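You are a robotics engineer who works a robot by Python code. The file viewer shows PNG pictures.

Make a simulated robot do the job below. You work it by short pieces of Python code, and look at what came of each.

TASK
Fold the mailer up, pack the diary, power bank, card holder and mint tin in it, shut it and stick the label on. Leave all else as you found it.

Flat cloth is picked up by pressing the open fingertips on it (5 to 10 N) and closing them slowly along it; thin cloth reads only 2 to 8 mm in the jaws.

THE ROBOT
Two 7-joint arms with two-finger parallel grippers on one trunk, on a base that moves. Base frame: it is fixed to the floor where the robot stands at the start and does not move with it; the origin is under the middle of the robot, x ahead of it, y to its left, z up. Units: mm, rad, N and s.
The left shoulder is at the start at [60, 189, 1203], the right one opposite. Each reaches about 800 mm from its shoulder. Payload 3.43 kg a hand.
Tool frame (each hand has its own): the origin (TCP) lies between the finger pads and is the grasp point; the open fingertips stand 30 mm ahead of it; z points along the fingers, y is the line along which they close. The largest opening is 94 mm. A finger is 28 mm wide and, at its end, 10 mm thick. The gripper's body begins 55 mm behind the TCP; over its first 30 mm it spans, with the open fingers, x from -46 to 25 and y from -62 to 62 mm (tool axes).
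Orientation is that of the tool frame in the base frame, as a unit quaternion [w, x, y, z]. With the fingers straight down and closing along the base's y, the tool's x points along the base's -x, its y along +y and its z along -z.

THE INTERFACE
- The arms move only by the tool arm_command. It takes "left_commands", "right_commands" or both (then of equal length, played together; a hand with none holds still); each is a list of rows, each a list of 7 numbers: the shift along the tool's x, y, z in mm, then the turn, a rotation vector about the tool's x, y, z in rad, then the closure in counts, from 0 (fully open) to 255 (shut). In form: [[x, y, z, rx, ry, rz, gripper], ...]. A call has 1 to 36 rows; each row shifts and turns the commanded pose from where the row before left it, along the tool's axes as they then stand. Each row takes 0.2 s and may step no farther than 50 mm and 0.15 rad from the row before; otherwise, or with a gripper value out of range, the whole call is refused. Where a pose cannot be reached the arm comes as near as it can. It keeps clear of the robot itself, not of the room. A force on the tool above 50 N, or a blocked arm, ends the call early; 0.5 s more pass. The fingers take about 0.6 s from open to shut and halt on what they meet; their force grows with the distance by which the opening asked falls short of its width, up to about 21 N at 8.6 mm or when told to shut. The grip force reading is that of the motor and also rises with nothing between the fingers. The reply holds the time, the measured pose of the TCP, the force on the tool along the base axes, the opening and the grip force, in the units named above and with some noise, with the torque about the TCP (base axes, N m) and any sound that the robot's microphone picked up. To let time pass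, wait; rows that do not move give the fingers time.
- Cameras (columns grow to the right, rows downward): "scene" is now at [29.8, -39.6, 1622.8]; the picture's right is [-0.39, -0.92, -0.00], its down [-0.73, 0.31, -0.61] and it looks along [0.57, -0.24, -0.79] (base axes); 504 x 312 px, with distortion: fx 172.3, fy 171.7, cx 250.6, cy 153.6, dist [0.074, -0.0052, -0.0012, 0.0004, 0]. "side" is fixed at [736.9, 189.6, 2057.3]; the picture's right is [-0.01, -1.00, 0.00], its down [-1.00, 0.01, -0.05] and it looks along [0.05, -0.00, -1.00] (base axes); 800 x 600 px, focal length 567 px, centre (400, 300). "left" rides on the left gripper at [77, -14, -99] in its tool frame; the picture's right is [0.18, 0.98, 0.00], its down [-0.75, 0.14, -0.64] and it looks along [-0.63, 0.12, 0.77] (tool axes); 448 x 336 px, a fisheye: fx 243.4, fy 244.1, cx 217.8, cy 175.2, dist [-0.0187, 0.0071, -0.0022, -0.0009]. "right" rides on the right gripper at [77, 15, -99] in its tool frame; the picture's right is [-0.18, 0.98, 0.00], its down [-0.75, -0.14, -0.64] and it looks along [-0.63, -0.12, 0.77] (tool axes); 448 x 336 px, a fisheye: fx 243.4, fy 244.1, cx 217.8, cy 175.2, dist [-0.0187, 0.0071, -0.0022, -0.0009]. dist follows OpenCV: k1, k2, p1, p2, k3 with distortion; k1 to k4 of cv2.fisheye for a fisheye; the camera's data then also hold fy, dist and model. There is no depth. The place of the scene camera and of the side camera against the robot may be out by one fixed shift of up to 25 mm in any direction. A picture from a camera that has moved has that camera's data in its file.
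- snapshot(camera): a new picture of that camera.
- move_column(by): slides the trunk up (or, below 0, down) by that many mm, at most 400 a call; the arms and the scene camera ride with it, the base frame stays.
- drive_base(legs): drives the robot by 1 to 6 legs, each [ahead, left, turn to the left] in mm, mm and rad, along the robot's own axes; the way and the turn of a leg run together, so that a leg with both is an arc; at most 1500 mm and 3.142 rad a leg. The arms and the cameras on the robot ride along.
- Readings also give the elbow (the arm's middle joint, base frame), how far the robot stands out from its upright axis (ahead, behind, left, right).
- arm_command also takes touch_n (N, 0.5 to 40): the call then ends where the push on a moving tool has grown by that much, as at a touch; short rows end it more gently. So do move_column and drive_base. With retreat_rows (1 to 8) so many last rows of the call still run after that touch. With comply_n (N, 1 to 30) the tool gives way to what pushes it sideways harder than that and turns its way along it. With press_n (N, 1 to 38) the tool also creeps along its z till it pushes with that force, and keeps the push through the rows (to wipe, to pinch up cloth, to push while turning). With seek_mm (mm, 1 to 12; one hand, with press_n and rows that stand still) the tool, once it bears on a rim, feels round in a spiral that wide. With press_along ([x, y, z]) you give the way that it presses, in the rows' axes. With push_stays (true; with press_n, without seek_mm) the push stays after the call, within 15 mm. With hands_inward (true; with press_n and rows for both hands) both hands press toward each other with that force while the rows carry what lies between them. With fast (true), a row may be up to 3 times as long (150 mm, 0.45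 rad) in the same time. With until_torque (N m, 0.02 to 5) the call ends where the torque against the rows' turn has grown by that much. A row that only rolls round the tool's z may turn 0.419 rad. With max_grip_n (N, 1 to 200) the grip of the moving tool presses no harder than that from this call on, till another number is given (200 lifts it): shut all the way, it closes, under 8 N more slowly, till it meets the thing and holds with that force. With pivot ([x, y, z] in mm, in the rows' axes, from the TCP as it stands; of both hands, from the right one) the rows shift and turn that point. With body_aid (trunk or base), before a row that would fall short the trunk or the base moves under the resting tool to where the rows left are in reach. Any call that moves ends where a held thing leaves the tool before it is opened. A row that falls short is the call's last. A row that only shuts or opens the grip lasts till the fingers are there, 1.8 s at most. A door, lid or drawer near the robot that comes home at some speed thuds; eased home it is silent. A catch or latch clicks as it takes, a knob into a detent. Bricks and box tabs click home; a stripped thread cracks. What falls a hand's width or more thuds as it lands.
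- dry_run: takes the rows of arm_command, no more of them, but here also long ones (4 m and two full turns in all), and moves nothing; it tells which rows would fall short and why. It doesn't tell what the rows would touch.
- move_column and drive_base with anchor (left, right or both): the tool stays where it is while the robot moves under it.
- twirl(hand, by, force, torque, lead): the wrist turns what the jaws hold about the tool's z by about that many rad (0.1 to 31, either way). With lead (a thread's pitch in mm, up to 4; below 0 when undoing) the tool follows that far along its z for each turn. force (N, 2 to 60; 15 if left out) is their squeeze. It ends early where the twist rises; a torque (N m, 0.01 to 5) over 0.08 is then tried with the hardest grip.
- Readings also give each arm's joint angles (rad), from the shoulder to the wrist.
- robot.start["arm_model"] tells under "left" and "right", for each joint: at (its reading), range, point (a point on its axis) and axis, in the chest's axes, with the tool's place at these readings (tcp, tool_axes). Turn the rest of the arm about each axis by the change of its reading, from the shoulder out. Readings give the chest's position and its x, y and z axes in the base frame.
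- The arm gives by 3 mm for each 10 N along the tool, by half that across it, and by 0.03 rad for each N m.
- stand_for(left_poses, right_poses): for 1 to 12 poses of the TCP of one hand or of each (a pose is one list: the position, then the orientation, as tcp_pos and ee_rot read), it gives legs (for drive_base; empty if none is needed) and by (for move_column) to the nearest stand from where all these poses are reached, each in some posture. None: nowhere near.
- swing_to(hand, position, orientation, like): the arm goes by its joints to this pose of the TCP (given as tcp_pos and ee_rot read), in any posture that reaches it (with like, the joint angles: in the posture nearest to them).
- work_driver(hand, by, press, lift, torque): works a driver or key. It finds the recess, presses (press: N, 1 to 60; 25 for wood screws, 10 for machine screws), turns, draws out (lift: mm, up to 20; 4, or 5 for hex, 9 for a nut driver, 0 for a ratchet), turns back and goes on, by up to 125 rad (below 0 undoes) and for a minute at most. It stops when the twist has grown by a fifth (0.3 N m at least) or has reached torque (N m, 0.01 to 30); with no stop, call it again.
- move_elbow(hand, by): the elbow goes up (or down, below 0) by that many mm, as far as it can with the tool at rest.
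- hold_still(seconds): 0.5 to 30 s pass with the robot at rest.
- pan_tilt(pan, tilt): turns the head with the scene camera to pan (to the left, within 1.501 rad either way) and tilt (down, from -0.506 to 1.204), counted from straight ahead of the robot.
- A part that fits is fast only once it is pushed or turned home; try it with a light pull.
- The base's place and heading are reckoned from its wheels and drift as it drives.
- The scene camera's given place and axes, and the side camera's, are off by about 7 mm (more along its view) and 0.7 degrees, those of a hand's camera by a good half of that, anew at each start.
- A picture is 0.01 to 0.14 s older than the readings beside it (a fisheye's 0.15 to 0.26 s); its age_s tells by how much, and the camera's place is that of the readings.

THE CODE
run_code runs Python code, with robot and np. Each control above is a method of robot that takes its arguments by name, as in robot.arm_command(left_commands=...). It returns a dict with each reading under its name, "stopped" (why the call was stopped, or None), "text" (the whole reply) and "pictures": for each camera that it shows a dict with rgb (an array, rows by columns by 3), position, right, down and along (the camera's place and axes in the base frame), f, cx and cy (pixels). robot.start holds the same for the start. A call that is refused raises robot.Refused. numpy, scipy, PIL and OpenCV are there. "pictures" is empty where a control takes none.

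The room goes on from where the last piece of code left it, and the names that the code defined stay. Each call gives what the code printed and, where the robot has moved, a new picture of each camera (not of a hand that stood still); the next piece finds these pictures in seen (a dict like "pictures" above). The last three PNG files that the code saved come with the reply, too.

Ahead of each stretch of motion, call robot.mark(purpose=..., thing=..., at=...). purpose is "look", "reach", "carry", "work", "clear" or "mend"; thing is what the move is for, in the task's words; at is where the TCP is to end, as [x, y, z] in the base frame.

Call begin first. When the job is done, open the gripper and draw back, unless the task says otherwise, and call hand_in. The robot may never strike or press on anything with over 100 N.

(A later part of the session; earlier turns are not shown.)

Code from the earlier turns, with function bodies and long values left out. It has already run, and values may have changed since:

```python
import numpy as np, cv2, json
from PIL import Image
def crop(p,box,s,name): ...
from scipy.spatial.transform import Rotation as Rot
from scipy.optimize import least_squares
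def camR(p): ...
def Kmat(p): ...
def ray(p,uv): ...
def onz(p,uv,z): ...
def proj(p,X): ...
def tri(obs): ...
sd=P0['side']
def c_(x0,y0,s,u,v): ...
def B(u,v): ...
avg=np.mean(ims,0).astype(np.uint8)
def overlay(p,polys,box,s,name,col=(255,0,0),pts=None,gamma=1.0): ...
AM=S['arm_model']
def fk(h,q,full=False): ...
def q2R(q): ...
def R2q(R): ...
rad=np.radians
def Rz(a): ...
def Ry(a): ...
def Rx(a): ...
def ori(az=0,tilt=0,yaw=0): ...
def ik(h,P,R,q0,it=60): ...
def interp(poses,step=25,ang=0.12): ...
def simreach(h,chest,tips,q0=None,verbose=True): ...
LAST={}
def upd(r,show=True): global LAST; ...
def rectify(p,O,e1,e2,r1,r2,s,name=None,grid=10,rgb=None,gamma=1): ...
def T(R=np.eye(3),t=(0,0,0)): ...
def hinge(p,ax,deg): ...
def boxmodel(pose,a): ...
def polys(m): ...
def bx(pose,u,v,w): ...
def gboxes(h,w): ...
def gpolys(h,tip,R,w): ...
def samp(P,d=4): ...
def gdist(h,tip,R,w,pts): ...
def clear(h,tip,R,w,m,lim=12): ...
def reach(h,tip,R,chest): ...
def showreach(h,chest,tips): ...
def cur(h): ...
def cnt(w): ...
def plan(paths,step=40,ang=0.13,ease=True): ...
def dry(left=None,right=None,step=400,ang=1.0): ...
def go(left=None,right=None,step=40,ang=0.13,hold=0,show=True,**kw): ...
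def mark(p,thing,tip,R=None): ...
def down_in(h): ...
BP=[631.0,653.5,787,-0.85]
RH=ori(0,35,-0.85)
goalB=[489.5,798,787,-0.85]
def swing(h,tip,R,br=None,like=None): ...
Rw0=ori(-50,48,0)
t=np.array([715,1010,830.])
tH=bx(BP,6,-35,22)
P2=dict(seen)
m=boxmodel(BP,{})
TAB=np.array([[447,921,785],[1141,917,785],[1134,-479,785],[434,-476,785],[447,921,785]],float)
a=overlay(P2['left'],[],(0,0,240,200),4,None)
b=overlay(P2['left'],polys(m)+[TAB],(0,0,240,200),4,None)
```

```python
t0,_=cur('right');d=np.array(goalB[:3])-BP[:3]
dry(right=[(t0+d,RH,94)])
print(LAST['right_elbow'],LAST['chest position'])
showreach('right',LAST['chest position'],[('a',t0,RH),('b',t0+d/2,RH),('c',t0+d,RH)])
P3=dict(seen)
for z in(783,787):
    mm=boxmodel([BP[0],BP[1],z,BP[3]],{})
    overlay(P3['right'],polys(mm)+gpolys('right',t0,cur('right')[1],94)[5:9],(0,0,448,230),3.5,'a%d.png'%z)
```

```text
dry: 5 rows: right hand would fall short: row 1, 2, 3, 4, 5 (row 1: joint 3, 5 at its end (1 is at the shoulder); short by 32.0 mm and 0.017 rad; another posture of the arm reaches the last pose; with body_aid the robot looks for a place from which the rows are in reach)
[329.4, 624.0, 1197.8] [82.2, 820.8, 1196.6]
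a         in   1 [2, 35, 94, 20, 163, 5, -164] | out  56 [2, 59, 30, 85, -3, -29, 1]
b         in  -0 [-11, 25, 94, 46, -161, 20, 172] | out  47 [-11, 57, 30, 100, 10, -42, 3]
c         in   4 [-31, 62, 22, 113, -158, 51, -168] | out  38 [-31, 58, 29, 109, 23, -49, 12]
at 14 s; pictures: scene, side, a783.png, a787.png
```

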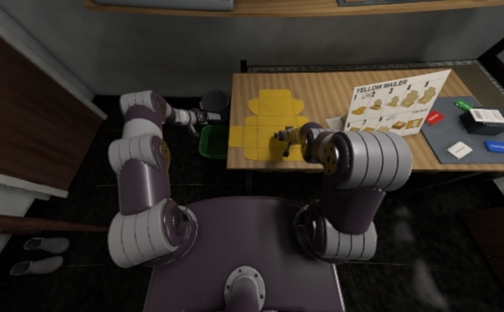

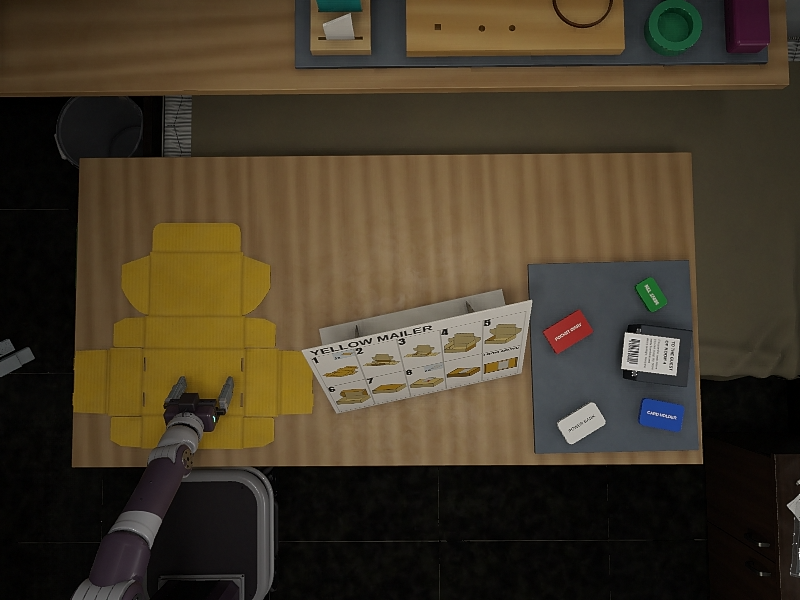

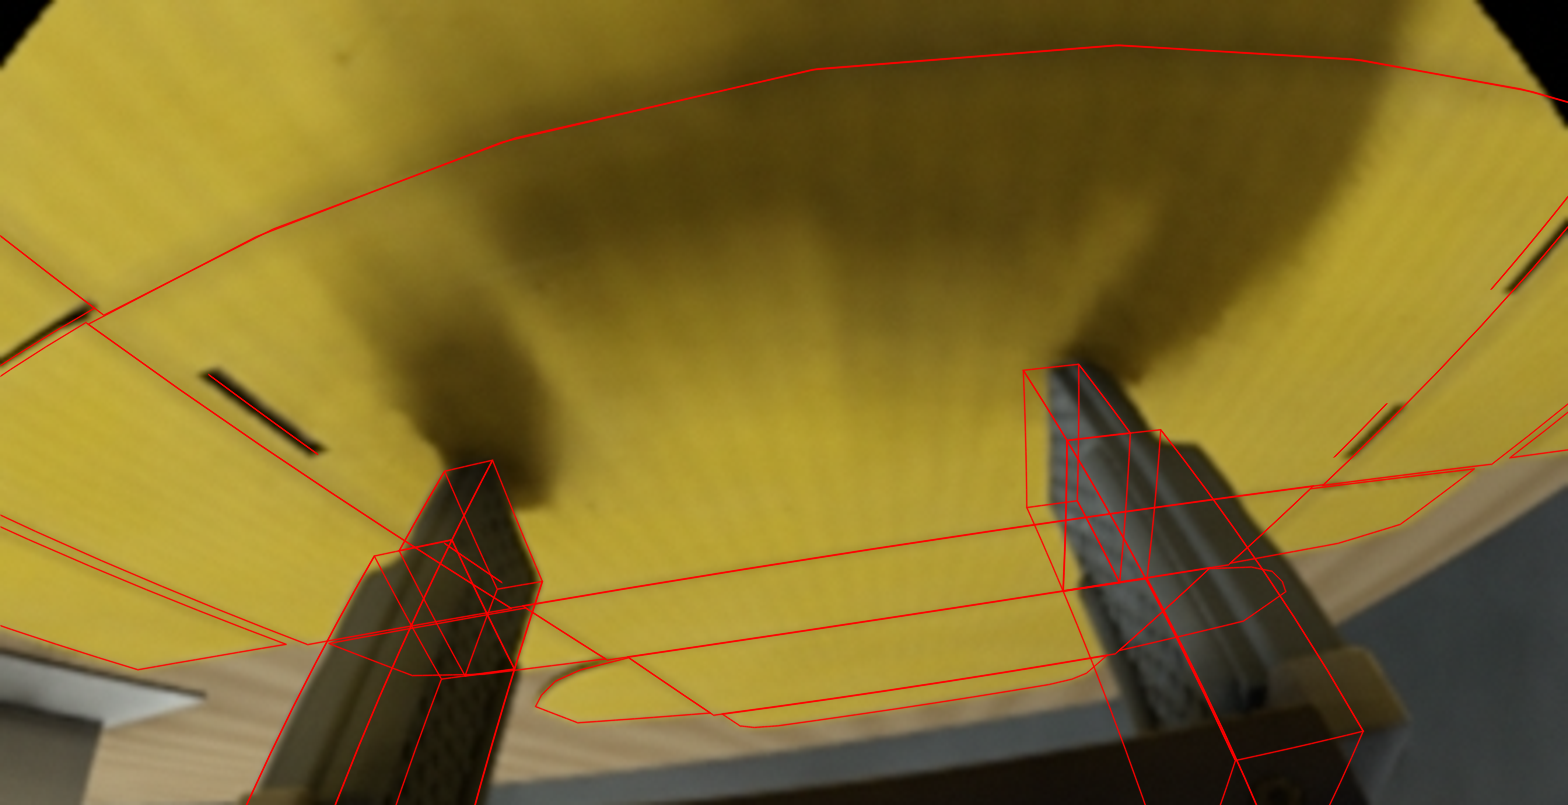

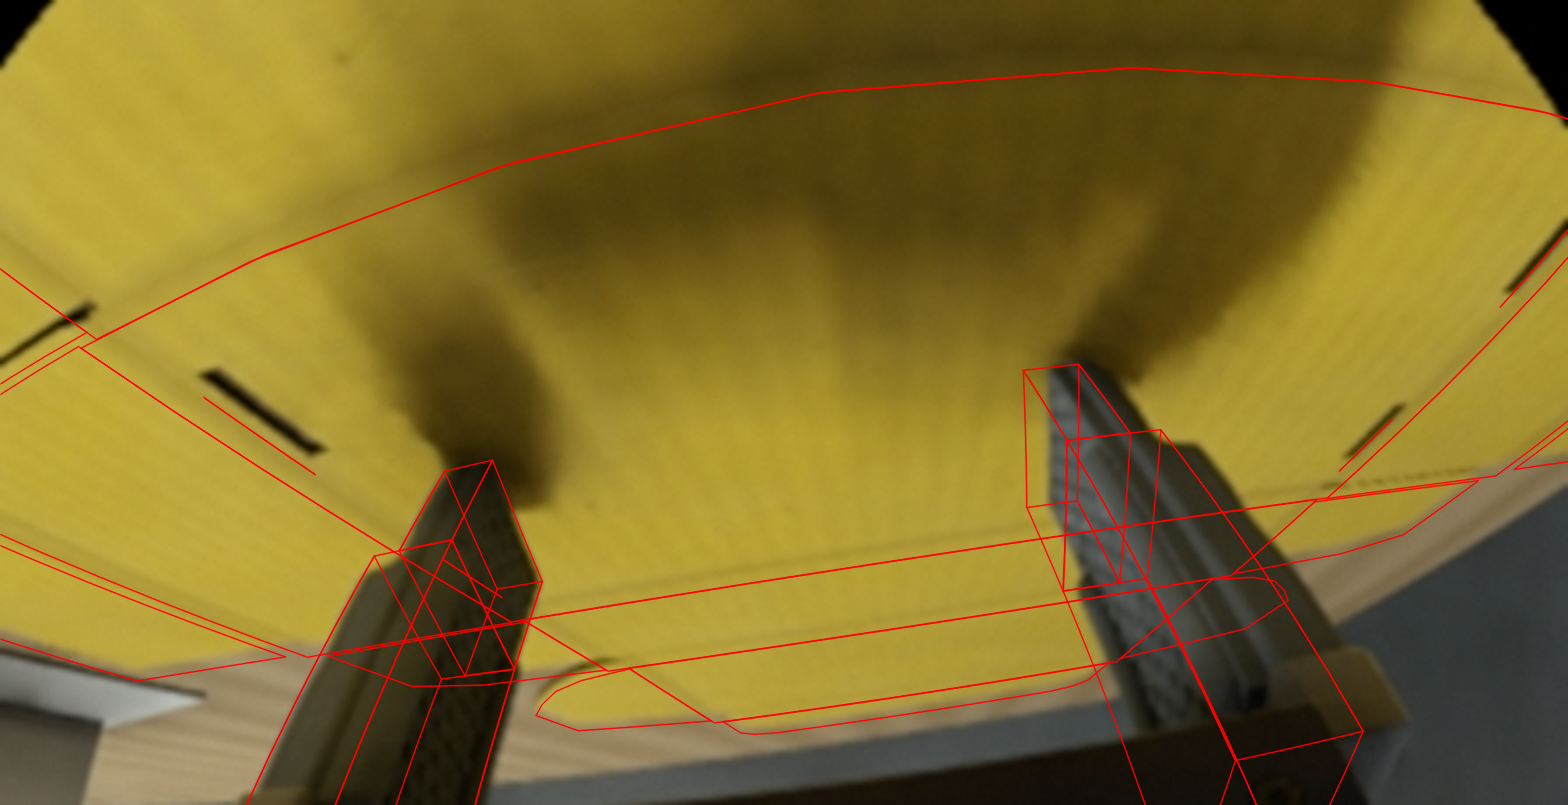

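```python
ZB=783.;BP[2]=ZB;goalB[2]=ZB;TAB[:,2]=781
def ik2(h,P,R,q0,lam=1e-3,sc=300,it=40):
    lim=np.array(AM[h]['range']);q=np.array(q0,float)
    for i in range(it):
        p,Rt,pts,ax=fk(h,q,True)
        e=np.r_[(P-p)/sc,Rot.from_matrix(R@Rt.T).as_rotvec()]
        if np.linalg.norm(e)<5e-4: break
        J=np.r_[np.cross(ax,p-pts).T/sc,ax.T];w=np.ones(7)
        for k in range(3):
            dq=w*(J.T@np.linalg.solve((J*w)@J.T+lam*np.eye(6),e))
            bad=((q>=lim[:,1]-1e-6)&(dq>0))|((q<=lim[:,0]+1e-6)&(dq<0))
            if not bad.any(): break
            w[bad]=0
        dq*=min(1,0.2/max(np.abs(dq).max(),1e-9)); q=np.clip(q+dq,lim[:,0],lim[:,1])
    return q,np.linalg.norm(e[:3])*sc,np.linalg.norm(e[3:])
def sim(h,wps,q0=None,chest=None,verbose=True):
    q=np.array(LAST[h+'_joint angles'] if q0 is None else q0,float);chest=np.array(LAST['chest position'] if chest is None else chest,float);c=fk(h,q);lim=np.array(AM[h]['range'])
    for wp in wps:
        R=wp[1];P=np.array(wp[0],float)-30*R[:,2]-chest;worst=0;mg=9;j6=9
        for p,r in interp([c,(P,R)],10,0.04):
            q,e,a=ik2(h,p,r,q);worst=max(worst,e+300*a);mg=min(mg,np.minimum(q-lim[:,0],lim[:,1]-q).min());j6=min(j6,abs(q[5]))
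        c=(P,R)
        if verbose: print('  ',np.round(wp[0]).astype(int).tolist(),np.round(np.degrees(q)).astype(int).tolist(),'miss %.0f margin %.0f minj6 %.0f'%(worst,np.degrees(mg),np.degrees(j6)))
    return q
q=sim('right',[((540,570,890),RH),(bx(BP,4,-35,44),RH),(t0,RH)],q0=rad([39,20,32,119,0,10,-39]),chest=[82,816,1202.5])
print('left test');sim('left',[((500,900,950),ori(-20,35,0)),((640,1000,880),ori(-45,45,0)),((720,1000,800),ori(-50,45,0))],q0=rad([-39,33,20,105,0,22,39]),chest=[82,816,1202.5])
ch=np.array(LAST['chest position'])
for lift in(25,45):
    qa=sim('right',[(t0+[0,0,lift],RH)]);qb=rad(reach('right',t0+[0,0,20],RH,ch)['out'][2])
    print([np.round(fk('right',qa+(qb-qa)*f)[0]+30*fk('right',qa+(qb-qa)*f)[1][:,2]+ch-t0).astype(int).tolist() for f in np.linspace(0,1,9)])
```

```text
[540, 570, 890] [12, -4, 95, 69, 153, 16, -164] miss 0 margin 0 minj6 7
   [634, 618, 827] [2, 27, 95, 27, 164, 4, -164] miss 0 margin 0 minj6 4
   [636, 619, 791] [2, 38, 95, 16, 164, 4, -164] miss 1 margin 0 minj6 4
left test
   [500, 900, 950] [-15, -18, 86, 91, -13, -14, 28] miss 0 margin 0 minj6 1
   [640, 1000, 880] [16, 43, 46, 70, -84, -38, 75] miss 0 margin 4 minj6 16
   [720, 1000, 800] [14, 79, 21, 45, -103, -41, 101] miss 0 margin 43 minj6 38
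   [636, 619, 816] [2, 29, 93, 27, 162, 4, -163] miss 0 margin 0 minj6 4
[[0, 0, 25], [-18, -4, 8], [-34, -17, -3], [-42, -34, -7], [-40, -50, -4], [-31, -57, 2], [-17, -53, 9], [-4, -34, 16], [0, -1, 21]]
   [636, 619, 836] [2, 24, 92, 33, 160, 4, -161] miss 0 margin 0 minj6 4
[[0, 0, 45], [-18, -4, 27], [-34, -18, 14], [-42, -35, 9], [-40, -50, 9], [-30, -58, 12], [-16, -53, 17], [-4, -33, 20], [0, -1, 21]]
at 14 s; pictures: none, as the robot has not moved
```

```python
mark('mend','right wrist posture over the mailer',t0+[0,0,30],RH)
r=go(right=[(t0+[0,0,70],RH,94)],show=False)
r=swing('right',t0+[0,0,30],RH,'out')
sim('right',[(t0,RH),(t0+d,RH)])
dry(right=[(t0,RH,94),(t0+d,RH,94)])
```

```text
t 18.6 stopped: None
left tip [ 716.  1010.5  829.4] dir [0.48, -0.57, -0.67] F [0.6, 0.4, 0.2] T [-0.01, -0.01, 0.0] w 93.9 gf 0.1 q [16, 80, 5, 66, -95, -43, 91]
right tip [635.2 618.2 820.2] dir [0.57, -0.01, -0.82] F [1.1, 0.0, -0.2] T [0.01, 0.02, -0.01] w 93.8 gf 0.1 q [2, 27, 93, 30, -9, -5, 9]
   [636, 619, 791] [2, 37, 89, 26, -11, -7, 10] miss 0 margin 3 minj6 6
   [494, 763, 791] [-31, 21, 95, 56, 38, -29, -7] miss 0 margin 0 minj6 7
dry: 6 rows: every row is in reach
at 19 s; pictures: scene, right, side
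```

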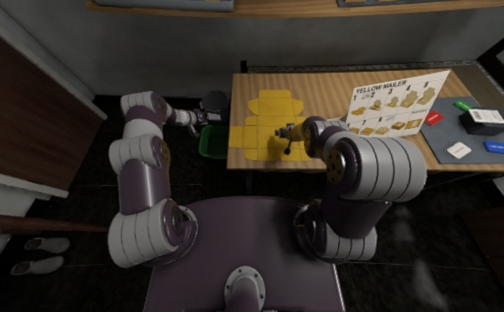

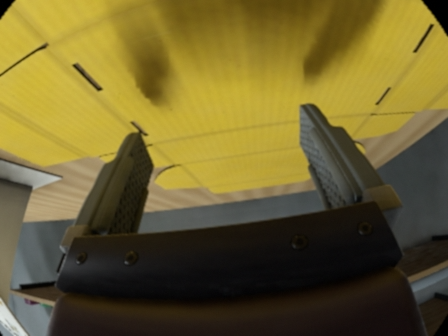

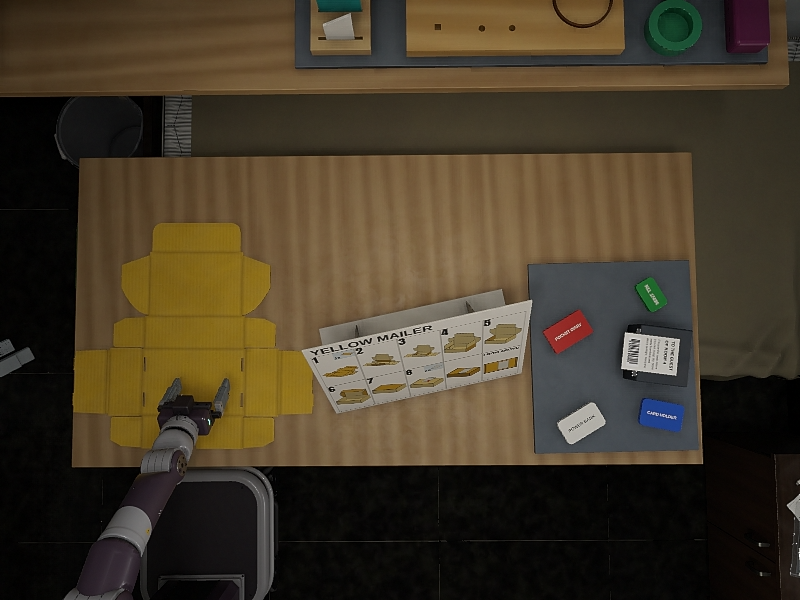

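```python
mark('work','mailer: slide it over the table corner',t0+d,RH)
r=go(right=[(t0+[0,0,8],RH,94,15),(t0+[0,0,0.5],RH,94,5)],show=False)
t1,_=cur('right')
r=go(right=[(t1,RH,94),(t1,RH,94),(t1,RH,94),(t1,RH,94),(t1+d*0.05,RH,94,6),(t1+d*0.95,RH,94,14),(t1+d,RH,94,6)],hold=2,press_n=8,press_along=down_in('right'),push_stays=True)
```

```text
t 24.8 stopped: None
left tip [ 714.8 1010.6  829.7] dir [0.48, -0.57, -0.67] F [0.7, -0.5, -0.3] T [-0.01, -0.01, -0.04] w 93.9 gf 0.0 q [16, 81, 5, 65, -95, -43, 91]
right tip [495.8 763.9 790.8] dir [0.58, -0.01, -0.81] F [1.6, -2.7, 8.2] T [-0.17, -0.12, -0.02] w 93.7 gf 0.1 q [-32, 22, 96, 55, 39, -30, -8]
  > right joints allow a turn about the tool's z of: [3.142, -3.142]
at 25 s; pictures: scene, right, side
```

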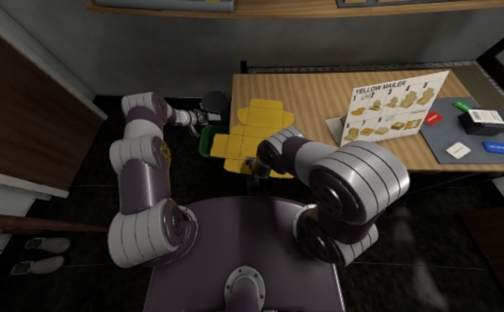

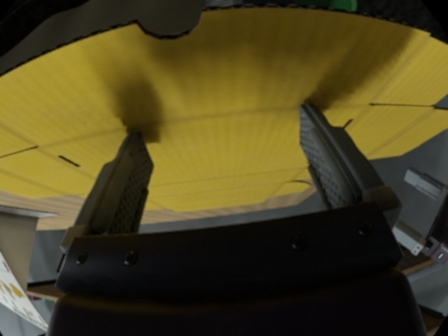

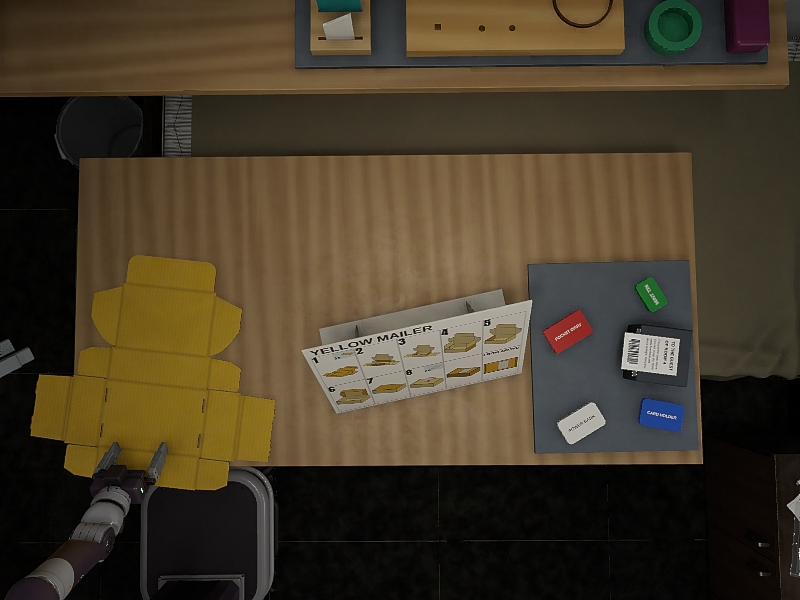

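```python
from scipy import ndimage as ndi
CAL={'side':(np.array([-1.1,1.75,-4.]),np.zeros(3))}
def cal(name,p):
    p=dict(p)
    if name in CAL and not p.get('cal'):
        dt,rv=CAL[name];Rc=camR(p)
        if name!='side': dt=Rc.T@dt
        Rn=Rot.from_rotvec(rv).as_matrix()@Rc
        p['position']=np.array(p['position'])+dt;p['right'],p['down'],p['along']=Rn;p['cal']=True
    return p
def fitcam(name,obs,prior=(15,0.02)):
    def f(x):
        CAL[name]=(x[:3],x[3:]);return np.r_[np.concatenate([(proj(cal(name,p),X)-uv).ravel() for p,X,uv in obs]),x[:3]/prior[0]*.5,x[3:]/prior[1]*.5]
    s=least_squares(f,np.zeros(6),x_scale=[1,1,1,.002,.002,.002]);res=f(s.x);print(name,s.x[:3],np.degrees(s.x[3:]),'rms',np.sqrt(np.mean(res[:-6]**2)))
m=boxmodel(BP,{})
S2=lambda u,v:c_(215,60,10,u,v)
obs=[(m['lid'][2],(432,373)),(m['lid'][3],(768,373)),(m['wingL'][5],(332,410)),(m['wingR'][5],(880,412)),(m['lid'][1],(433,556)),(m['lid'][0],(793,558)),(m['floor'][2],(415,657)),(m['floor'][3],(826,660)),
 (m['floor'][1],(415,885)),(m['floor'][0],(856,889)),(m['inL'][2],(148,668)),(m['inL'][1],(135,868)),(m['inR'][2],(1095,670)),(m['inR'][1],(1143,880)),(m['front'][2],(422,1003)),(m['front'][6],(866,1008)),(TAB[0],(115,1088)),(TAB[1],(182,135))]
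fitcam('scene',[(P2['scene'],np.array([o[0] for o in obs]),np.array([S2(*o[1]) for o in obs]))])
def pics(): return {k:cal(k,v) for k,v in seen.items()}
def snap(*names): return {n:cal(n,robot.snapshot(camera=n)['pictures'][n]) for n in names}
def yellow(p):
    a=p['rgb'].astype(float)+1;return np.clip(((a[...,0]+a[...,1])/2-a[...,2])/a.max(2),0,1)
def flatfit(p,pose0,excl=None):
    Y=ndi.gaussian_filter(yellow(p),0.7)
    def outline(pose):
        m=boxmodel(pose,{});E=[]
        for n,idx in(('tuck',[(1,2),(4,5),(7,0)]),('wingL',[(2,3),(3,4),(4,5),(5,6)]),('wingR',[(2,3),(3,4),(4,5),(5,6)]),('earbL',[(1,2)]),('earbR',[(1,2)]),('earfR',[(1,2),(3,4)]),('earfL',[(1,2)]),('inL',[(0,1),(1,2),(2,3)]),('inR',[(0,1),(1,2),(2,3)])):
            P=m[n];c=P.mean(0)
            for i,j in idx:
                e=P[j]-P[i];nn=np.cross(e,[0,0,1]);nn/=np.linalg.norm(nn);nn*=np.sign(nn@(P[i]-c))
                for f in np.linspace(.15,.85,6): E.append(np.r_[P[i]+f*e,nn])
        return np.array(E)
    pose=np.array(pose0,float)
    for rng in(14,7,5):
        E=outline(pose);s=np.arange(-rng,rng+.1,.5);X=E[:,None,:3]+s[None,:,None]*E[:,None,3:];uv=proj(p,X.reshape(-1,3))
        v=ndi.map_coordinates(Y,[uv[:,1],uv[:,0]],order=1).reshape(len(E),-1);g=-np.gradient(ndi.gaussian_filter1d(v,2,axis=1),axis=1);k=g.argmax(1);ok=g.max(1)>0.012
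        Q=E[:,:3]+s[k][:,None]*E[:,3:]
        def f(x):
            e=outline([x[0],x[1],pose[2],x[2]]);return np.sum((Q-e[:,:3])*e[:,3:],1)[ok]
        r=least_squares(f,pose[[0,1,3]],loss='soft_l1');pose[[0,1,3]]=r.x
    print('fit',pose,'n',ok.sum(),'med',np.median(np.abs(r.fun)));return pose
p=cal('side',dict(sd,rgb=avg));flatfit(p,BP)
P4=pics()
g=onz(P4['side'],(151.5,415),ZB)[0];print(g)
BP=flatfit(P4['side'],[g[0],g[1],ZB,-7])
m=boxmodel(BP,{})
overlay(P4['side'],polys(m)+[TAB],(20,240,290,500),5,'a.png',gamma=.7)
overlay(P4['right'],polys(m),(0,0,448,230),3.5,'b.png')
print(Rz(BP[3]).T@(cur('right')[0]-BP[:3]))
```

```text
scene [17.1 -0.9 23.4] [-0.5 -0.3 -0.4] rms 0.24128753507483813
fit [630.5 654.5 783.   -1.2] n 130 med 1.9997580960563315
[558.3 744.9 783. ]
fit [553.4 744.3 783.   -7.3] n 131 med 2.5025828451574474
[-59.6  12.1   7.8]
at 25 s; pictures: a.png, b.png
```

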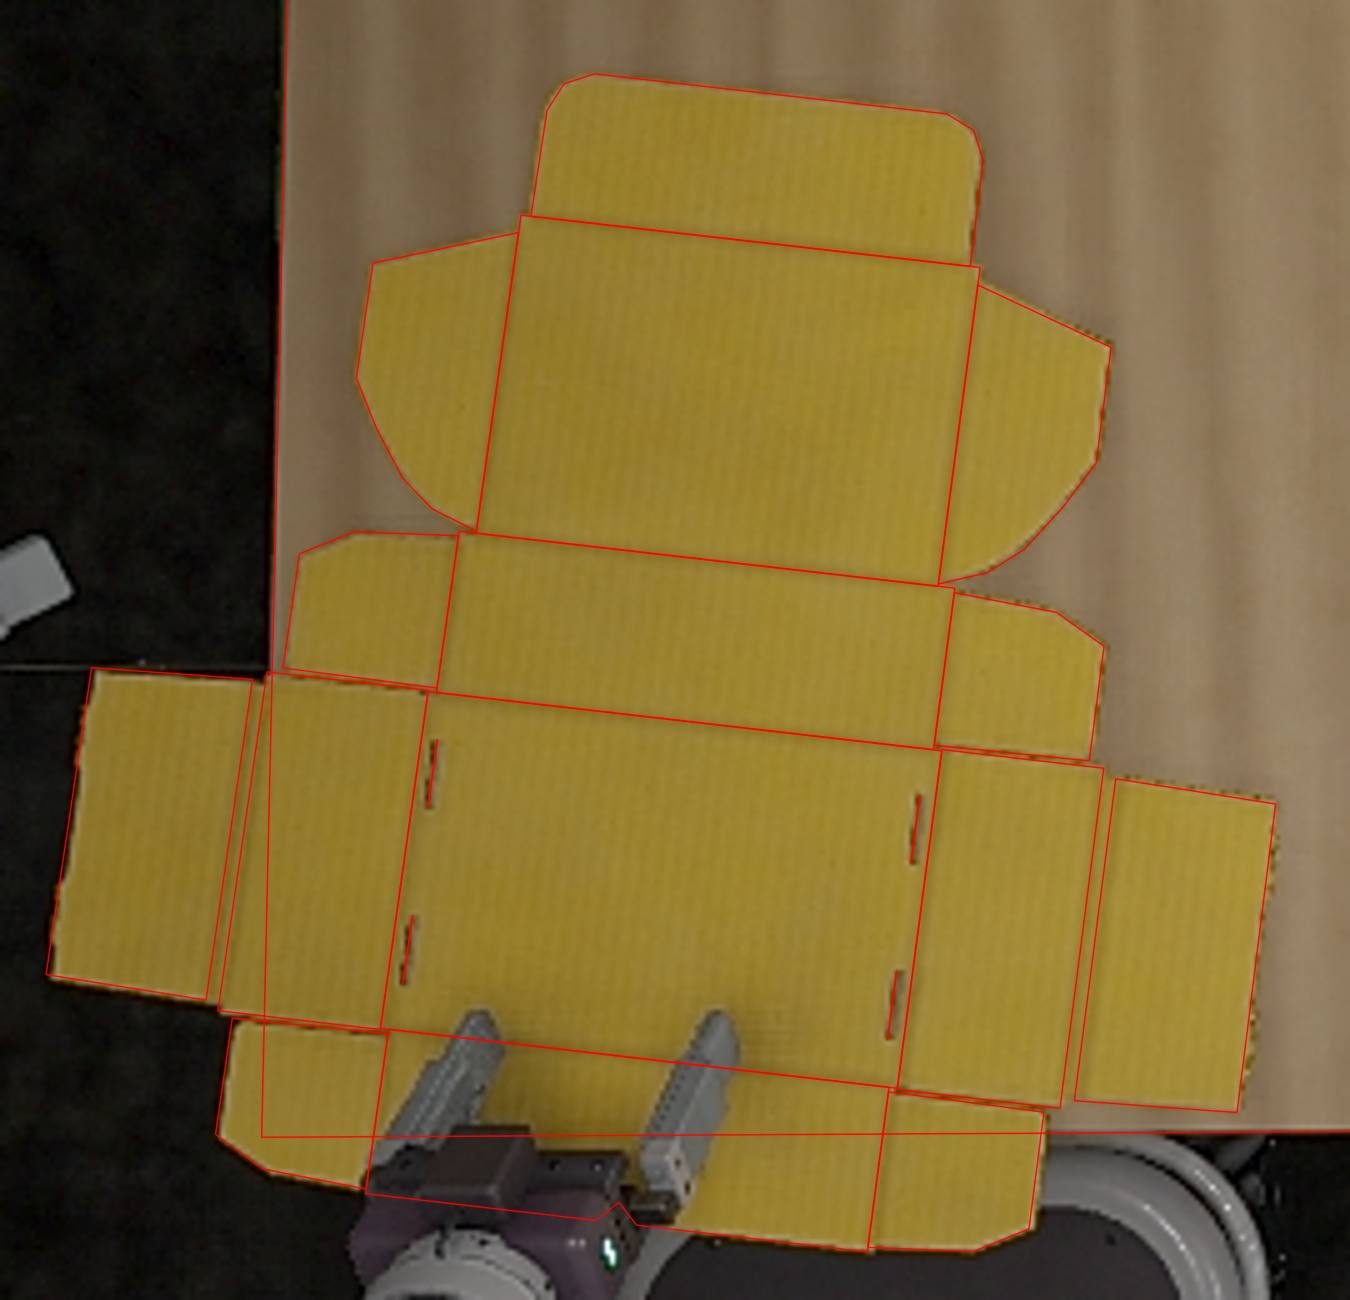

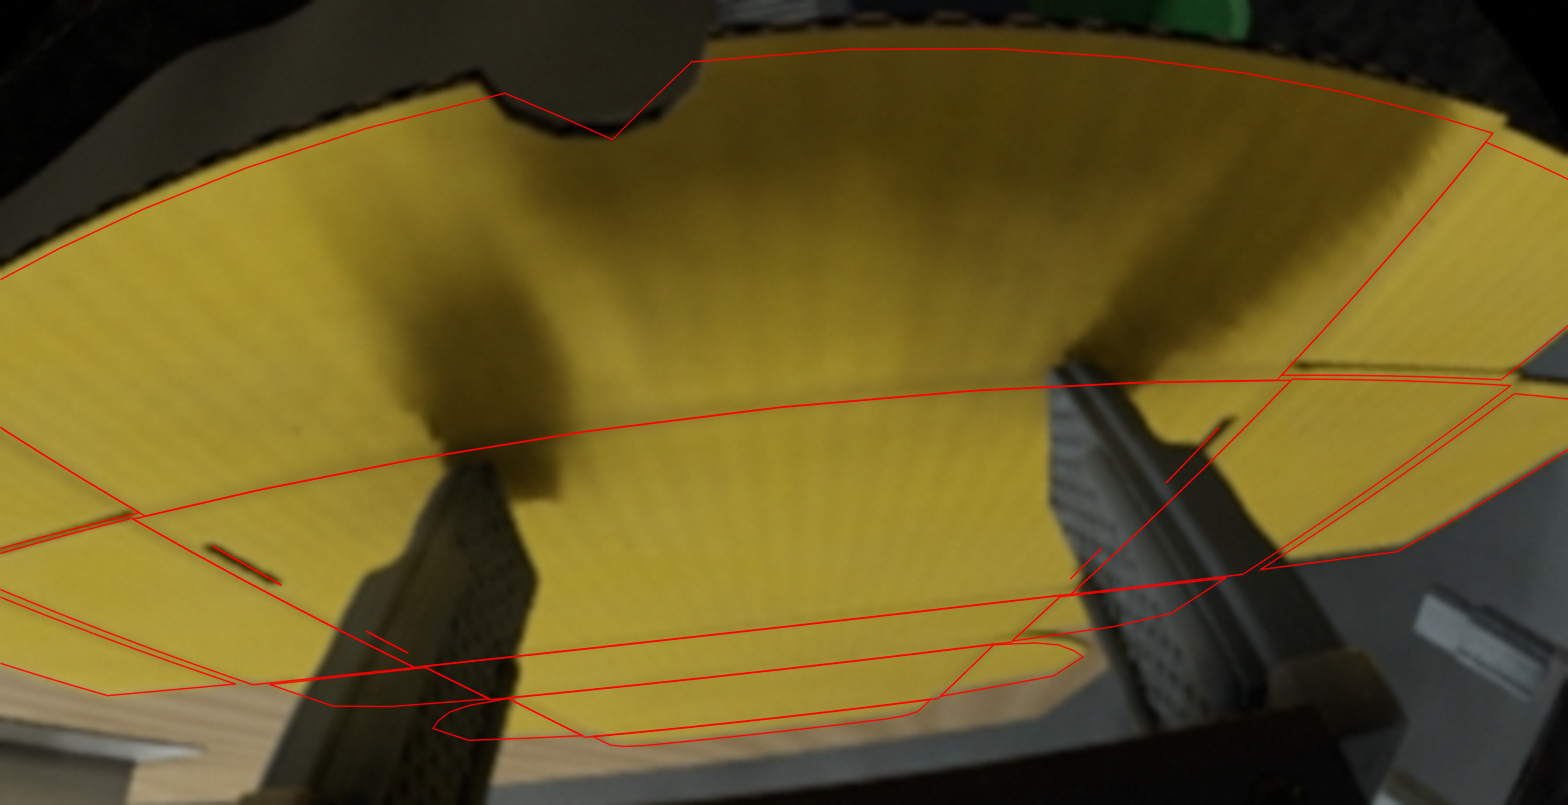

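```python
BP=np.array([552.3,744.8,ZB,-7.2]);m=boxmodel(BP,{})
def tabdist(h,tip,R,w):
    xs=np.arange(440,900,4.);ys=np.arange(400,921,4.);pts=[]
    tipn=np.array(tip)
    X,Y=np.meshgrid(np.arange(tipn[0]-260,tipn[0]+260,4.),np.arange(tipn[1]-260,tipn[1]+260,4.))
    Y=np.minimum(Y,TAB[0,1]);X=np.maximum(X,TAB[0,0]+(Y-TAB[0,1])*0.0093)
    P=np.c_[X.ravel(),Y.ravel(),np.full(X.size,ZB-2)]
    d,n,_=gdist(h,tip,R,w,np.r_[P,P-[0,0,12],P-[0,0,25]]);return 'table/%s %.0f'%(n,d)
def check(h,wps,m,lim=15):
    _,poses=plan({h:wps},15,0.08);worst={}
    for t,R,w in poses[h]:
        for s in clear(h,t,R,w,m,lim)+[tabdist(h,t,R,w)]:
            k,v=s.split(' ');k0=k.split('/')[0]
            if k0 not in worst or float(v)<worst[k0][0]: worst[k0]=(float(v),k,np.round(t).astype(int).tolist())
    print('  clear:',list(worst.values()))
def horiz(az,ydown=1):
    z=np.array([np.cos(rad(az)),np.sin(rad(az)),0]);y=np.array([0,0,-1.*ydown]);return np.c_[np.cross(y,z),y,z]
Rp=horiz(-52);tp=np.array([600,972,ZB-1]);print(Rp)
goalB=np.array([492,800,ZB,0.])
def carry(t,R,A,Bp):
    Rd=Rz(Bp[3]-A[3]);return np.array(Bp[:3])+Rd@(t-np.array(A[:3])),Rd@R
tg,Rg=carry(tp,Rp,BP,goalB);print(tg)
wps=[((625,1075,790),Rp,60),(tp-Rp[:,2]*50,Rp,45),(tp,Rp,30)]
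check('left',wps,m);sim('left',wps+[(tg,Rg),(tg-Rg[:,2]*65,Rg),((640,1070,830),ori(-50,60,0)),((725,985,760),Rw0)])
dry(left=wps+[(tg,Rg,0)])
```

```text
[[-0.8  0.   0.6]
 [-0.6  0.  -0.8]
 [-0.  -1.   0. ]]
[ 510.8 1031.4  782. ]
  clear: [(42.0, 'table/tip+', [600, 972, 782]), (8.0, 'inL/body', [600, 972, 782])]
   [625, 1075, 790] [36, 124, -5, 31, -89, -89, 120] miss 0 margin 21 minj6 45
   [569, 1011, 782] [33, 108, 11, 55, -85, -89, 96] miss 0 margin 24 minj6 89
   [600, 972, 782] [25, 109, 10, 54, -77, -88, 98] miss 0 margin 26 minj6 88
   [511, 1031, 782] [43, 103, 19, 65, -87, -90, 83] miss 0 margin 25 minj6 89
   [465, 1077, 782] [56, 103, 18, 65, -101, -89, 84] miss 0 margin 25 minj6 89
   [640, 1070, 830] [30, 78, 14, 71, -91, -59, 70] miss 0 margin 27 minj6 59
   [725, 985, 760] [13, 96, 2, 50, -96, -42, 95] miss 0 margin 28 minj6 42
dry: 15 rows: left hand would fall short: row 8 (row 8: the arm would meet the robot's body; short by 7.0 mm and 0.052 rad; another posture of the arm reaches the last pose; with body_aid the robot looks for a place from which the rows are in reach)
at 25 s; pictures: scene, side
```

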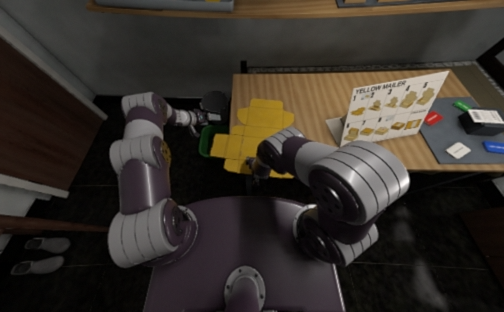

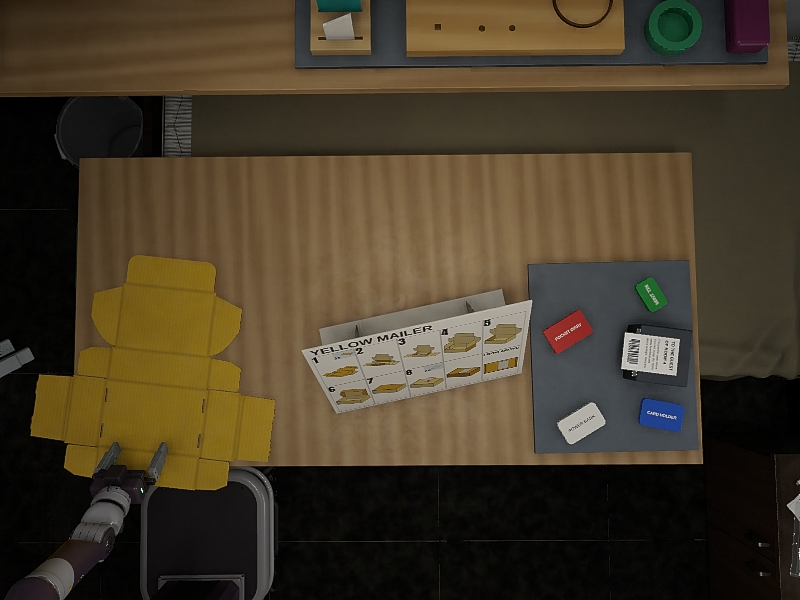

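```python
Rp=horiz(-50);tp=np.array([600,973,ZB-1]);tg,Rg=carry(tp,Rp,BP,goalB)
wps=[((640,1030,815),Rot.from_matrix([Rw0,Rp]).mean().as_matrix(),70),(tp-Rp[:,2]*70+[0,0,3],Rp,50),(tp,Rp,30,25)]
check('left',wps,m);sim('left',wps+[(tg,Rg)])
dry(left=wps+[(tg,Rg,0)])
```

```text
clear: [(43.0, 'table/tip+', [600, 973, 782]), (6.0, 'inL/body', [600, 973, 782])]
   [640, 1030, 815] [28, 88, 10, 66, -88, -68, 88] miss 0 margin 32 minj6 45
   [555, 1027, 785] [37, 106, 12, 59, -87, -90, 93] miss 0 margin 25 minj6 69
   [600, 973, 782] [25, 108, 10, 56, -75, -88, 96] miss 0 margin 25 minj6 88
   [511, 1032, 782] [43, 103, 19, 67, -86, -91, 82] miss 0 margin 24 minj6 89
dry: 13 rows: every row is in reach
at 25 s; pictures: scene, side
```

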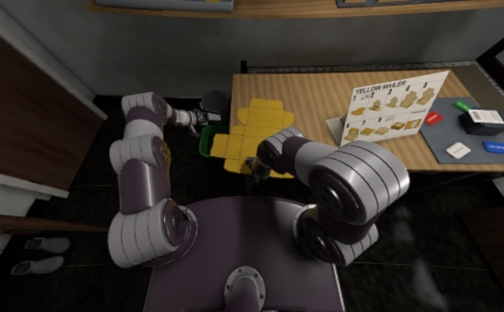

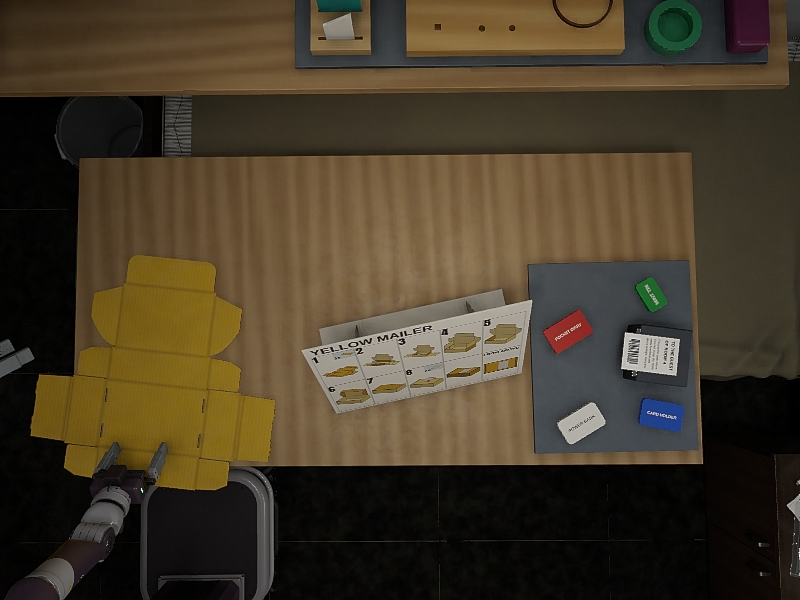

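```python
mark('reach','mailer left flap',tp,Rp)
r=go(left=wps+[(tp,Rp,0)],hold=2)
```

```text
t 29.0 stopped: None
left tip [599.6 973.4 780.6] dir [0.64, -0.77, 0.0] F [-1.1, 0.1, -0.1] T [-0.03, 0.01, 0.0] w 6.9 gf 21.1 q [25, 108, 10, 54, -75, -88, 97]
right tip [495.6 765.1 791. ] dir [0.58, -0.01, -0.81] F [0.6, -0.8, 7.4] T [-0.18, -0.04, -0.05] w 93.8 gf 0.1 q [-32, 22, 96, 55, 39, -30, -8]
  > left joints allow a turn about the tool's z of: [4.887, -1.222]
at 29 s; pictures: scene, left, side
```

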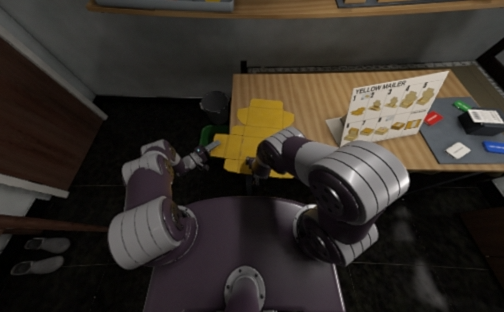

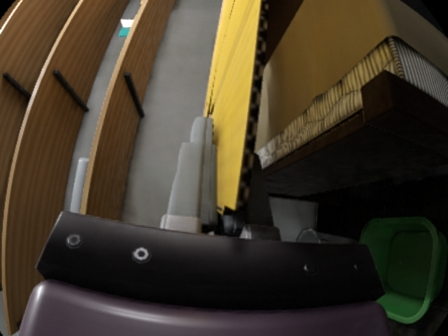

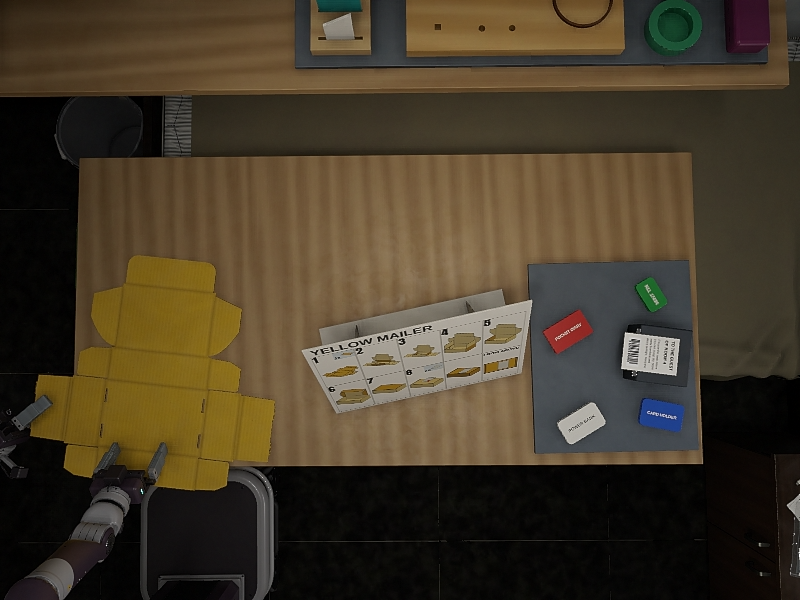

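```python
P5=pics();t,R=cur('left')
a=overlay(P5['left'],[],(150,0,310,250),5,None,gamma=.6);b=overlay(P5['left'],gpolys('left',t,R,6.9)[5:9]+polys(m),(150,0,310,250),5,None,gamma=.6)
Image.fromarray(np.hstack([a,b])).save('a.png')
```

```text
at 29 s; pictures: a.png
```

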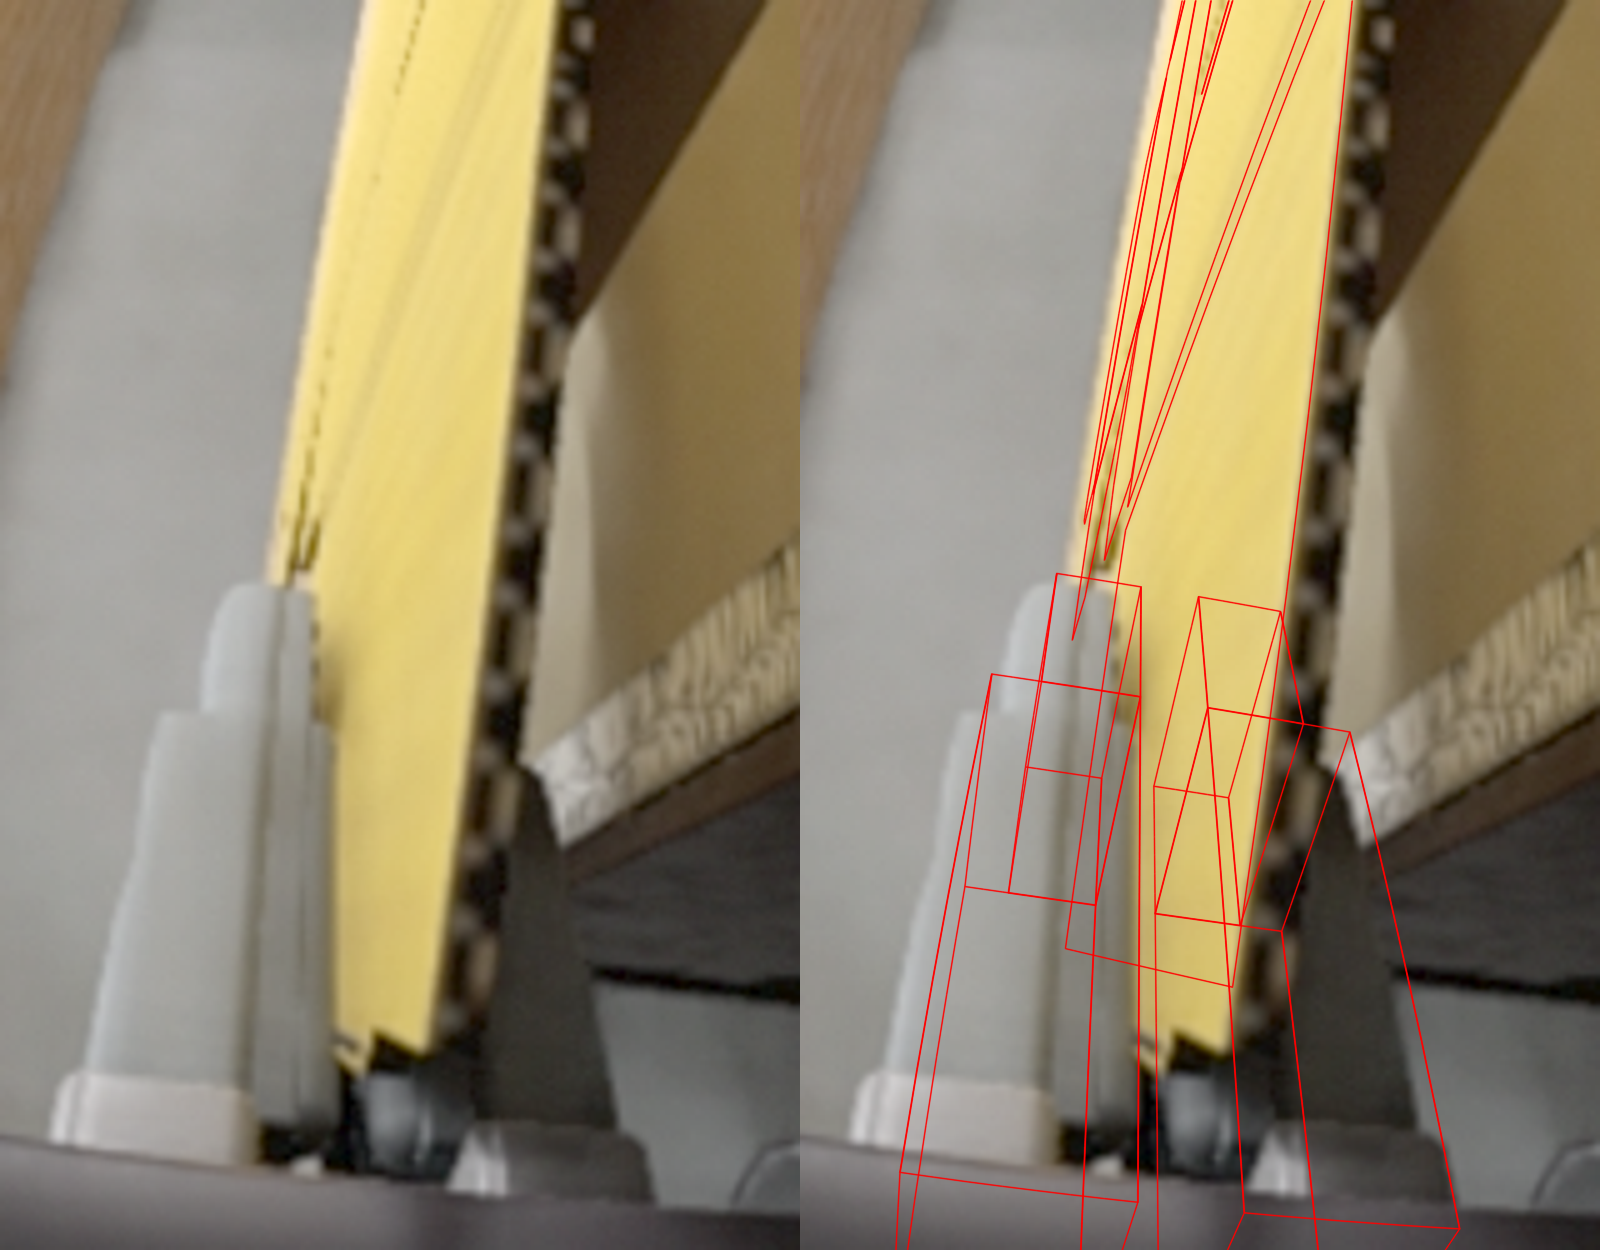

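```python
r=robot.snapshot(camera='left');print(r.keys());print(r.get('left_gripper_width'),r.get('left_grip_force'),r.get('left_force'))
crop(r['pictures']['left'],(150,90,310,250),4,'a.png')
```

```text
dict_keys(['stopped', 'text', 'taken', 'pictures'])
None None None
at 29 s; pictures: a.png
```

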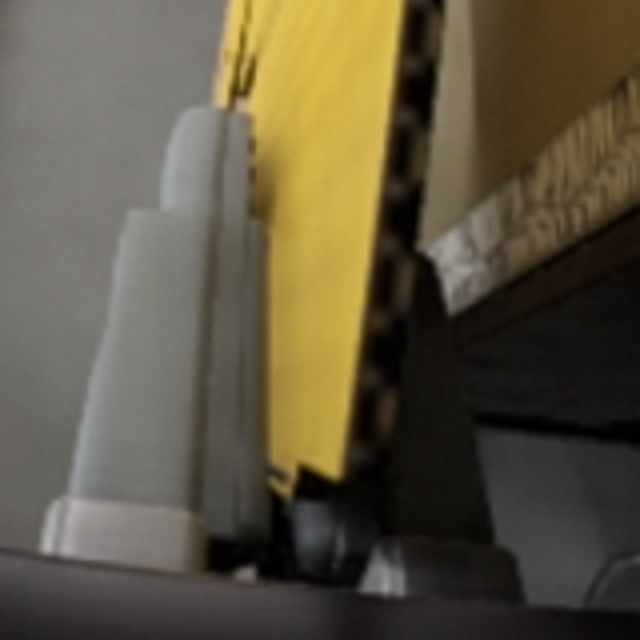

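```python
tH,_=cur('right');tl,Rl=cur('left');tl[2]=ZB-0.5
tg,Rg=carry(tl,Rp,BP,goalB);RH=ori(0,35,0)
mark('carry','mailer: pull it over the table corner',tg,Rg)
th=bx(goalB,8,-35,20)
r=go(left=[(tl,Rp,0),(tg,Rg,0,12)],right=[(tH+[0,0,13],RH,94),(th,RH,94)],hold=1)
P6=pics();BP=flatfit(P6['side'],goalB);m=boxmodel(BP,{})
overlay(P6['side'],polys(m)+[TAB],(0,270,270,530),3.5,'a.png',gamma=.7)
```

```text
t 31.8 stopped: None
left tip [ 511.6 1032.1  781.9] dir [0.73, -0.68, -0.0] F [0.0, 1.6, -0.7] T [0.03, -0.04, 0.05] w 6.9 gf 21.3 q [42, 103, 15, 70, -85, -91, 81]
right tip [499.4 764.4 800.5] dir [0.57, 0.01, -0.82] F [0.0, 0.2, -0.9] T [0.0, -0.04, 0.04] w 93.8 gf 0.1 q [-30, 25, 85, 67, 33, -31, -3]
  > left joints allow a turn about the tool's z of: [4.712, -1.571]
  > right joints allow a turn about the tool's z of: [3.142, -3.142]
fit [487.6 798.1 783.   -0.7] n 17 med 1.6682773137311833
at 32 s; pictures: scene, right, left, side, a.png
```

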